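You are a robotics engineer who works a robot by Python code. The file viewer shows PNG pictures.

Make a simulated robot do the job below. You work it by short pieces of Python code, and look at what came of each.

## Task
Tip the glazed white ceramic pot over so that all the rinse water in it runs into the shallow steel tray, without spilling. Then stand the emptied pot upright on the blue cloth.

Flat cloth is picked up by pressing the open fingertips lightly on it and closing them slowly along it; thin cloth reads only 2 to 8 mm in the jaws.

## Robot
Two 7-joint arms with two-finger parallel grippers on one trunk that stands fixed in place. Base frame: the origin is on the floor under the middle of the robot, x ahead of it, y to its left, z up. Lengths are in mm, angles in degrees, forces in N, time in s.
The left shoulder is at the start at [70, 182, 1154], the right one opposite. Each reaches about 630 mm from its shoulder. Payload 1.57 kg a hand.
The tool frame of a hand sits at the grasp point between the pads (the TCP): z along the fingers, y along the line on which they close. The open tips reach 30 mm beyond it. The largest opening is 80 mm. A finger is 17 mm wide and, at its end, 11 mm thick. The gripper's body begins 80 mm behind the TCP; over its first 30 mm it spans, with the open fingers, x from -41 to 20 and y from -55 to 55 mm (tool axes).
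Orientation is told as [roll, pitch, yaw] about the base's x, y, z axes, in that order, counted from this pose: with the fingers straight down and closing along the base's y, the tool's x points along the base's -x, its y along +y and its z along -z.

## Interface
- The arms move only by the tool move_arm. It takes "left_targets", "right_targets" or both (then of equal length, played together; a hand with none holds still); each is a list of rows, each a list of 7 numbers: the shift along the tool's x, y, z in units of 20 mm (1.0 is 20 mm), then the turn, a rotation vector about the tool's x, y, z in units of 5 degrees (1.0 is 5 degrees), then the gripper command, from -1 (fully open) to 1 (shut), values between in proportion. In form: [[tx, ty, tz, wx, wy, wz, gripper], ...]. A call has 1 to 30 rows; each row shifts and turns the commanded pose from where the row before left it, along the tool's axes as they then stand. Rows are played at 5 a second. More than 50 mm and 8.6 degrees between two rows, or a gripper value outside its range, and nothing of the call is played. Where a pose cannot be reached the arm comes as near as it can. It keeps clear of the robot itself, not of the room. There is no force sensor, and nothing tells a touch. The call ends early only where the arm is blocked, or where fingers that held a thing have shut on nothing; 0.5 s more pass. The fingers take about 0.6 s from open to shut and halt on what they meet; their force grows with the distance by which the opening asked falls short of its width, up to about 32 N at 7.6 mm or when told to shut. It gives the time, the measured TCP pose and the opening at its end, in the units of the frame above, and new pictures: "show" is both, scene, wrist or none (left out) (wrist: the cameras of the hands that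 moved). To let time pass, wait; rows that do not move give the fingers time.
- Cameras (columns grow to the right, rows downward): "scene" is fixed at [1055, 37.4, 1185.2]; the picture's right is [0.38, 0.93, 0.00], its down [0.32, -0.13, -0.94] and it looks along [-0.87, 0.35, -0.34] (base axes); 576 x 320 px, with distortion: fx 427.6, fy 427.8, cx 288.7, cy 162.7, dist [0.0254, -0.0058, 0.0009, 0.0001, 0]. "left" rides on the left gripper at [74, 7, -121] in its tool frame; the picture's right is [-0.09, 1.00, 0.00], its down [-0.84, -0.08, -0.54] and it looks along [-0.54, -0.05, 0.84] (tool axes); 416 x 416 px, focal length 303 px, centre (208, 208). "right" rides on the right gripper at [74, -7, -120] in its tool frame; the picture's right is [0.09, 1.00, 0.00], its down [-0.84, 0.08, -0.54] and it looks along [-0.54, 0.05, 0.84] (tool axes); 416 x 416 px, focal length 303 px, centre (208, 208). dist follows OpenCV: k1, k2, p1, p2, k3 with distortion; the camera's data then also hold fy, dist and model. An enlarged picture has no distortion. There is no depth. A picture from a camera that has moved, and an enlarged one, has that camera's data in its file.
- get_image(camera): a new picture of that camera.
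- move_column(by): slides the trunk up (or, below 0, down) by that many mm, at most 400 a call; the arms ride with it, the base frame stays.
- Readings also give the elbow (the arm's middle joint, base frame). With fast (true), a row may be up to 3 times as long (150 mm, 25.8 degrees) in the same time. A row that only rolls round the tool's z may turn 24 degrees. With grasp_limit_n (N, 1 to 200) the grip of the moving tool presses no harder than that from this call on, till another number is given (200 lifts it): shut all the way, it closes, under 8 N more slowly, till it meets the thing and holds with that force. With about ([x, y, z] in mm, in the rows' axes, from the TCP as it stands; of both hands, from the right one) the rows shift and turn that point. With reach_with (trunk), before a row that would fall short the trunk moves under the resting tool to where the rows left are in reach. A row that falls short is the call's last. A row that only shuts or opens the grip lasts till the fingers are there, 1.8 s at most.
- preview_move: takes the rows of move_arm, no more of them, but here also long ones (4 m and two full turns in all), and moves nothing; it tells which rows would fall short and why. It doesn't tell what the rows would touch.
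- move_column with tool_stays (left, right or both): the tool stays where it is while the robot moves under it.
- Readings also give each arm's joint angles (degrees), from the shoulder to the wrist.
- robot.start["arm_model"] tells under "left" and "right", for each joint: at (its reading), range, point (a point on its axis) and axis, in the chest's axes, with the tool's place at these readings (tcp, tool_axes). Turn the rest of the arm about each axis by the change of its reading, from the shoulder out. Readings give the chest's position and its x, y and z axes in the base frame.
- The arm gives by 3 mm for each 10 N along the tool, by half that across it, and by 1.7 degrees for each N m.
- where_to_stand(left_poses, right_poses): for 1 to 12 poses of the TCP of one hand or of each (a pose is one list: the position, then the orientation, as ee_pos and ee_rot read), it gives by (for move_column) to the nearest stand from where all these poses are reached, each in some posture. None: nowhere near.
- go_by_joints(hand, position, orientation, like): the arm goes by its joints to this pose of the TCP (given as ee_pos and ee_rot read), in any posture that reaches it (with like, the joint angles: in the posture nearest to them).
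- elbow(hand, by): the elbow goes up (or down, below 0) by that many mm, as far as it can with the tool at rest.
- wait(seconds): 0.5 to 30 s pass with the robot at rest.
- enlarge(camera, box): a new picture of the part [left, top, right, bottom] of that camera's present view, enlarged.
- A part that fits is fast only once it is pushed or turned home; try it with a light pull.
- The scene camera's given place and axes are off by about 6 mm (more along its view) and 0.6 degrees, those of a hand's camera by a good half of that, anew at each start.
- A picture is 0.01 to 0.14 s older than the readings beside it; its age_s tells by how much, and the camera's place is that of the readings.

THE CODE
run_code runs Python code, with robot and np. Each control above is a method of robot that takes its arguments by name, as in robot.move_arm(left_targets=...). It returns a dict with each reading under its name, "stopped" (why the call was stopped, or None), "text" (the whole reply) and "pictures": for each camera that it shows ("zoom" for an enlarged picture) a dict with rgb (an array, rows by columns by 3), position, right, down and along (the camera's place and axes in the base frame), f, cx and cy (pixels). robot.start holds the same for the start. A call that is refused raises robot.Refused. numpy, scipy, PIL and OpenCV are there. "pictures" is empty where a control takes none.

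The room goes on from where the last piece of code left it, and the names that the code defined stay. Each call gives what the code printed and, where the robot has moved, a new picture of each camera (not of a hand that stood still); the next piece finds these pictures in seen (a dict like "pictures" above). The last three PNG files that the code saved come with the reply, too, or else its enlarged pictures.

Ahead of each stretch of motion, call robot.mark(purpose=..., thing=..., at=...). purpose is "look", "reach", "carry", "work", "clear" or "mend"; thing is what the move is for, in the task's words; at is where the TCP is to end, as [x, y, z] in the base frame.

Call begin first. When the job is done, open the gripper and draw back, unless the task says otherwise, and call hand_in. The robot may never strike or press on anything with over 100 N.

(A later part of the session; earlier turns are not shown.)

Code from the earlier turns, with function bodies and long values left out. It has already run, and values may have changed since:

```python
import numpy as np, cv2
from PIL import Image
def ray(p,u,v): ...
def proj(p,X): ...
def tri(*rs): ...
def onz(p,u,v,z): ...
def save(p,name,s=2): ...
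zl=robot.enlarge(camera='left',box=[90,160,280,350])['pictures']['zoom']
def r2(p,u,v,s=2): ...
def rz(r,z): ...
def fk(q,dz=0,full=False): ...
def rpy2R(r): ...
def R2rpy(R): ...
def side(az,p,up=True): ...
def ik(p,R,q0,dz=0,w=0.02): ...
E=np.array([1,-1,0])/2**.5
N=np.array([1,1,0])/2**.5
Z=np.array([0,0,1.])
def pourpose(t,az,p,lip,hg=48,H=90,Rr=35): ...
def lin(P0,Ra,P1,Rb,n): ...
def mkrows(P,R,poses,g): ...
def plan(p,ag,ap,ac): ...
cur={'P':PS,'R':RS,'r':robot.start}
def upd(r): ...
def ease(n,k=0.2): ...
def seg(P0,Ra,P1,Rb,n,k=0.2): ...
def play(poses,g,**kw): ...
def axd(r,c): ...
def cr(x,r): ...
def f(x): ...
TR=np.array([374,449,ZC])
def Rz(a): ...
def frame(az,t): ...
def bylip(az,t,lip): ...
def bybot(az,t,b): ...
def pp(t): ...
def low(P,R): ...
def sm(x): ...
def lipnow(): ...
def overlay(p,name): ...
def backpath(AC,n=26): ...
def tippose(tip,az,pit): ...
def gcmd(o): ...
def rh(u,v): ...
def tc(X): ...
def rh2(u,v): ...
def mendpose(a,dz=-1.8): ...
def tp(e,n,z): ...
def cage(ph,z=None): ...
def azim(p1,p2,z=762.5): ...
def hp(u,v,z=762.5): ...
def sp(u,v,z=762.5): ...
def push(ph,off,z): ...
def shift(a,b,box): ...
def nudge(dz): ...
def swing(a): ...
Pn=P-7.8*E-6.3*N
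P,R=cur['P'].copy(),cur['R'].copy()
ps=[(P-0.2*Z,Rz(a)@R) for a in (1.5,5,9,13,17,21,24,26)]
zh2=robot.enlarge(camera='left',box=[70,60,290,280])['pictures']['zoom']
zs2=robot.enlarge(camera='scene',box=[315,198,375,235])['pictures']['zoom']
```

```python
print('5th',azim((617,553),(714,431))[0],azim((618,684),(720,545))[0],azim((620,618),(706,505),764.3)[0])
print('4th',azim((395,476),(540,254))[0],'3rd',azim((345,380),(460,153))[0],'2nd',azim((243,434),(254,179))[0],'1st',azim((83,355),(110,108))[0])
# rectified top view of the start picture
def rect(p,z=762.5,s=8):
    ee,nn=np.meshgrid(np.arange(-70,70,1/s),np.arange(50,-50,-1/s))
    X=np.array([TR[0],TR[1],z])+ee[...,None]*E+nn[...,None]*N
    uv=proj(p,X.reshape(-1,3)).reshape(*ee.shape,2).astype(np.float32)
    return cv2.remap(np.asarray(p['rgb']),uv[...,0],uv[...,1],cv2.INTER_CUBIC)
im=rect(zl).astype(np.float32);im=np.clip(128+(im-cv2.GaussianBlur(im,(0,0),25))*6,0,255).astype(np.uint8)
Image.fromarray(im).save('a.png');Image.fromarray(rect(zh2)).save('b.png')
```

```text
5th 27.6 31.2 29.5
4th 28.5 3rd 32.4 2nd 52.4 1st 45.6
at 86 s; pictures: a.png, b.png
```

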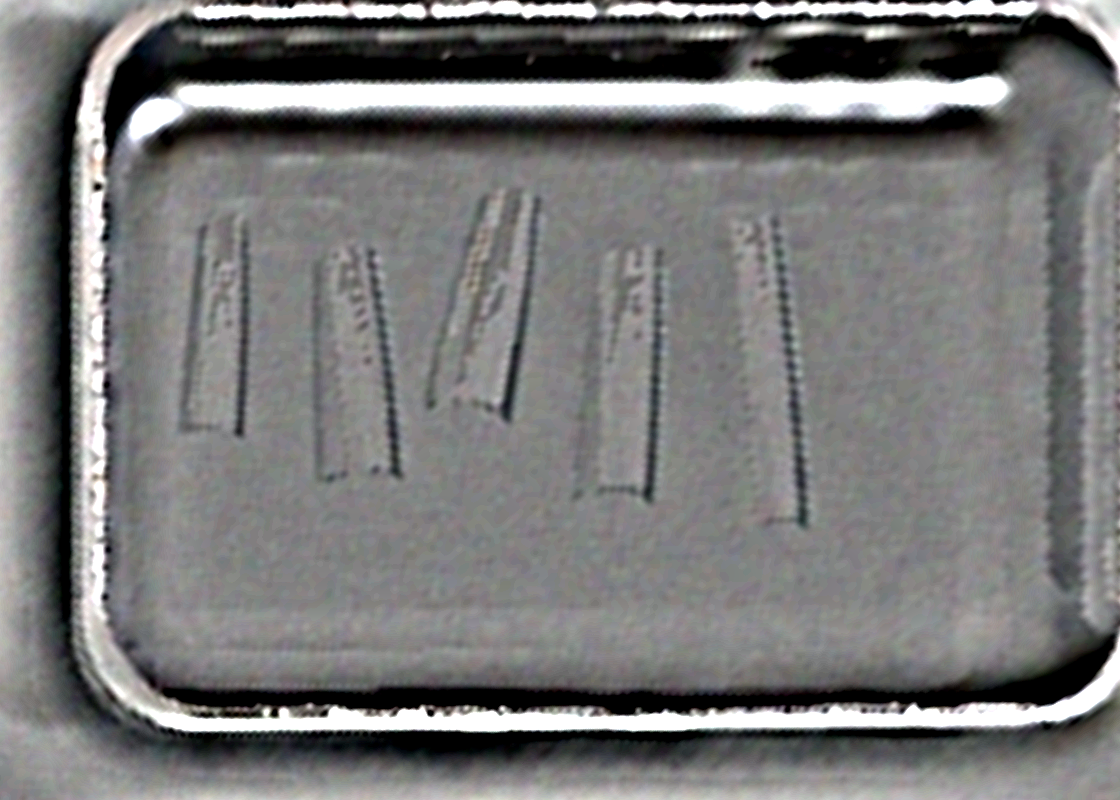

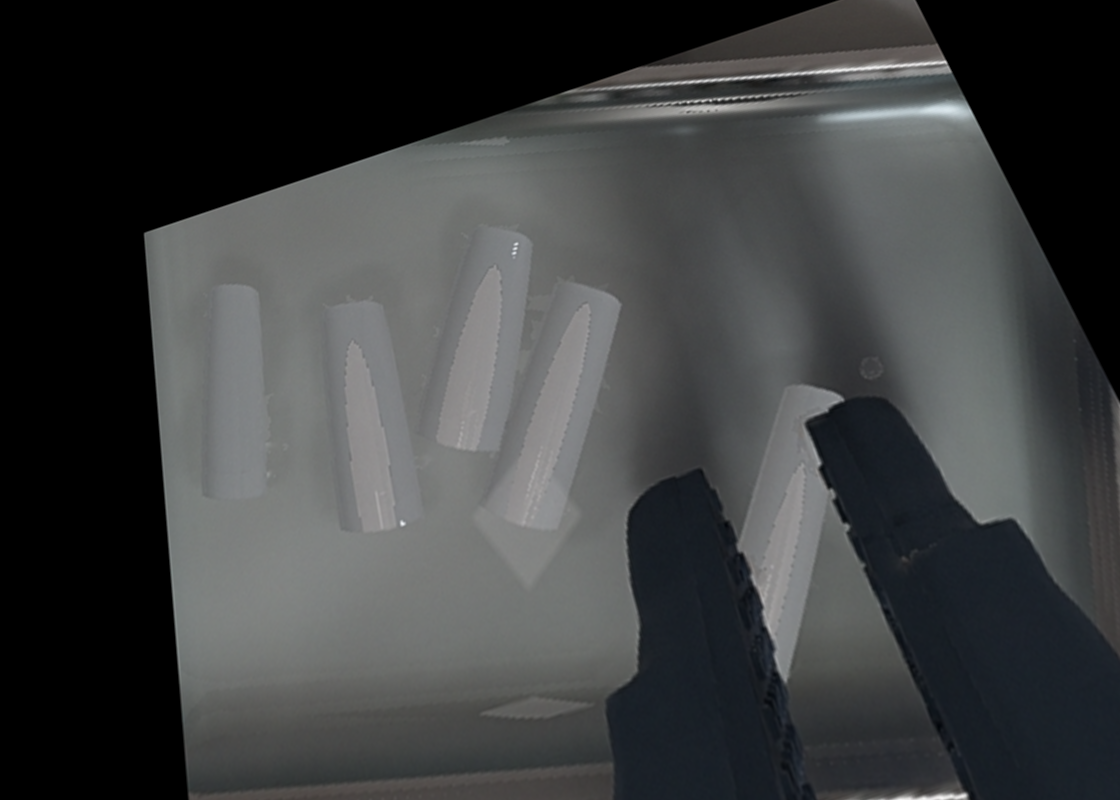

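```python
P,R=cur['P'].copy(),cur['R'].copy()
hs=[1,3,6,10,15,21,28,36,46,58,71,83,93,99,101];bs=[0,0,0,0,0,0,0,1,4,10,20,32,43,49,51]
ps=[(P+h*Z-b*N,R) for h,b in zip(hs,bs)]
gs=[gcmd(12.5)]*7+[gcmd(o) for o in (20,35,50,65,80,80,80,80)]
pv=robot.preview_move(left_targets=mkrows(P,R,ps,gs))['text'];print(pv)
if pv.startswith('every'):
    robot.mark(purpose='clear',thing='shallow steel tray',at=[float(x) for x in ps[-1][0]])
    r=play(ps,gs)
    zh2=robot.enlarge(camera='left',box=[70,0,290,220])['pictures']['zoom'];save(zh2,'a.png',2.5)
    zs2=robot.enlarge(camera='scene',box=[230,170,450,320])['pictures']['zoom'];save(zs2,'b.png')
    Image.fromarray(rect(zh2)).save('c.png')
```

```text
every row is in reach
{'t': 90.5, 'stopped': None, 'left_ee_pos': [349.5, 386.2, 894.8], 'left_ee_rot': [0.2, -0.2, -111.1], 'left_opening': 79.8, 'left_joint angles': [96.0, -2.2, 80.8, 80.6, 85.8, 100.5, -10.4], 'left_elbow': [286.7, 194.9, 1069.5], 'chest position': [3.1, 1.2, 1041.7]}
at 91 s; pictures: scene, left, a.png, b.png, c.png
```

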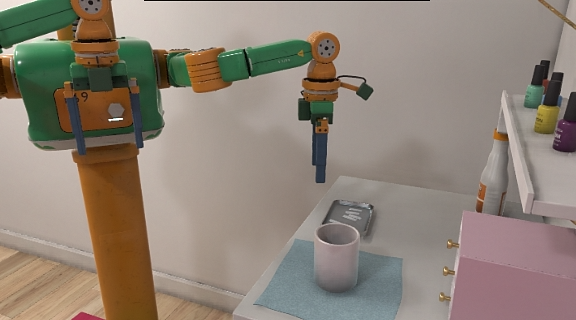

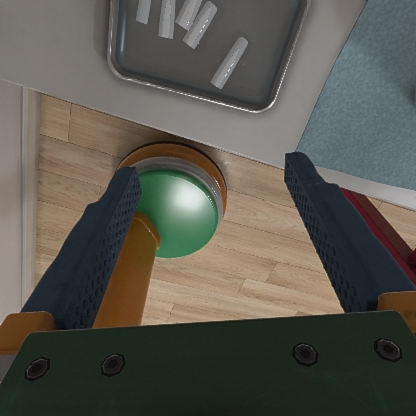

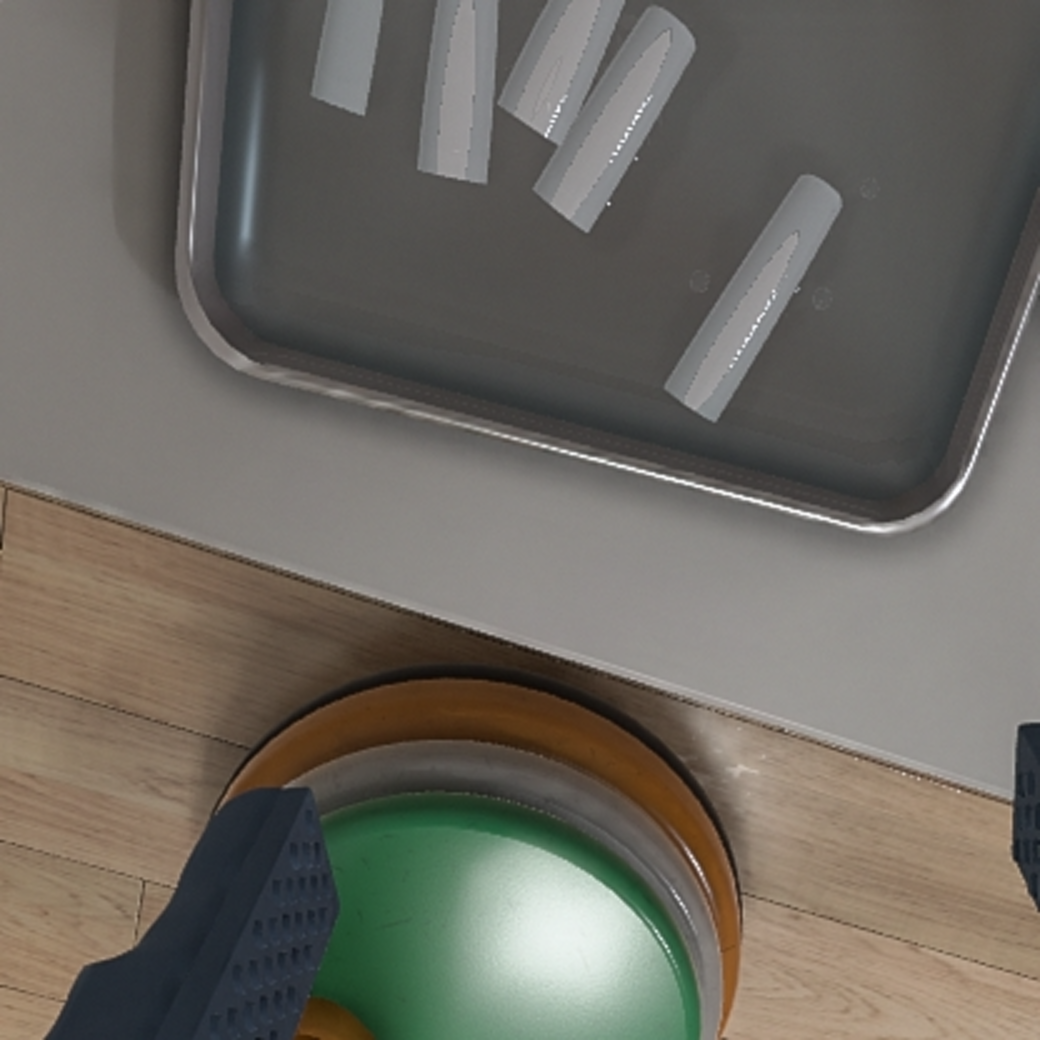

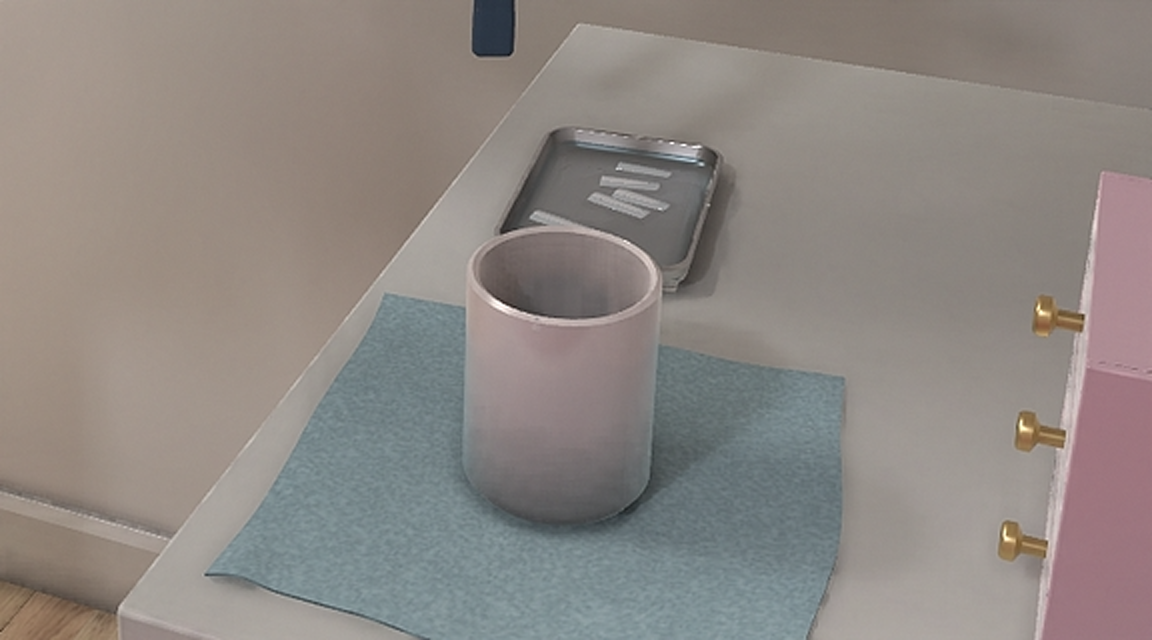

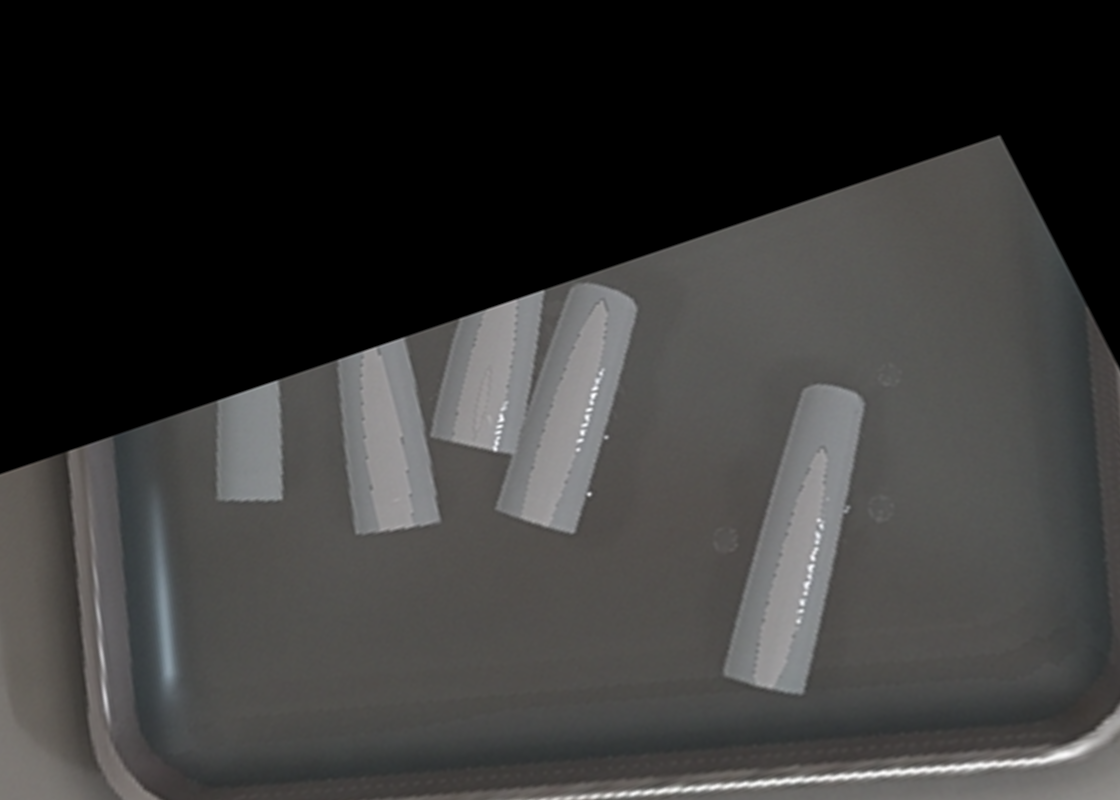

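Request:
hand_in()

```text
Handed in.
```

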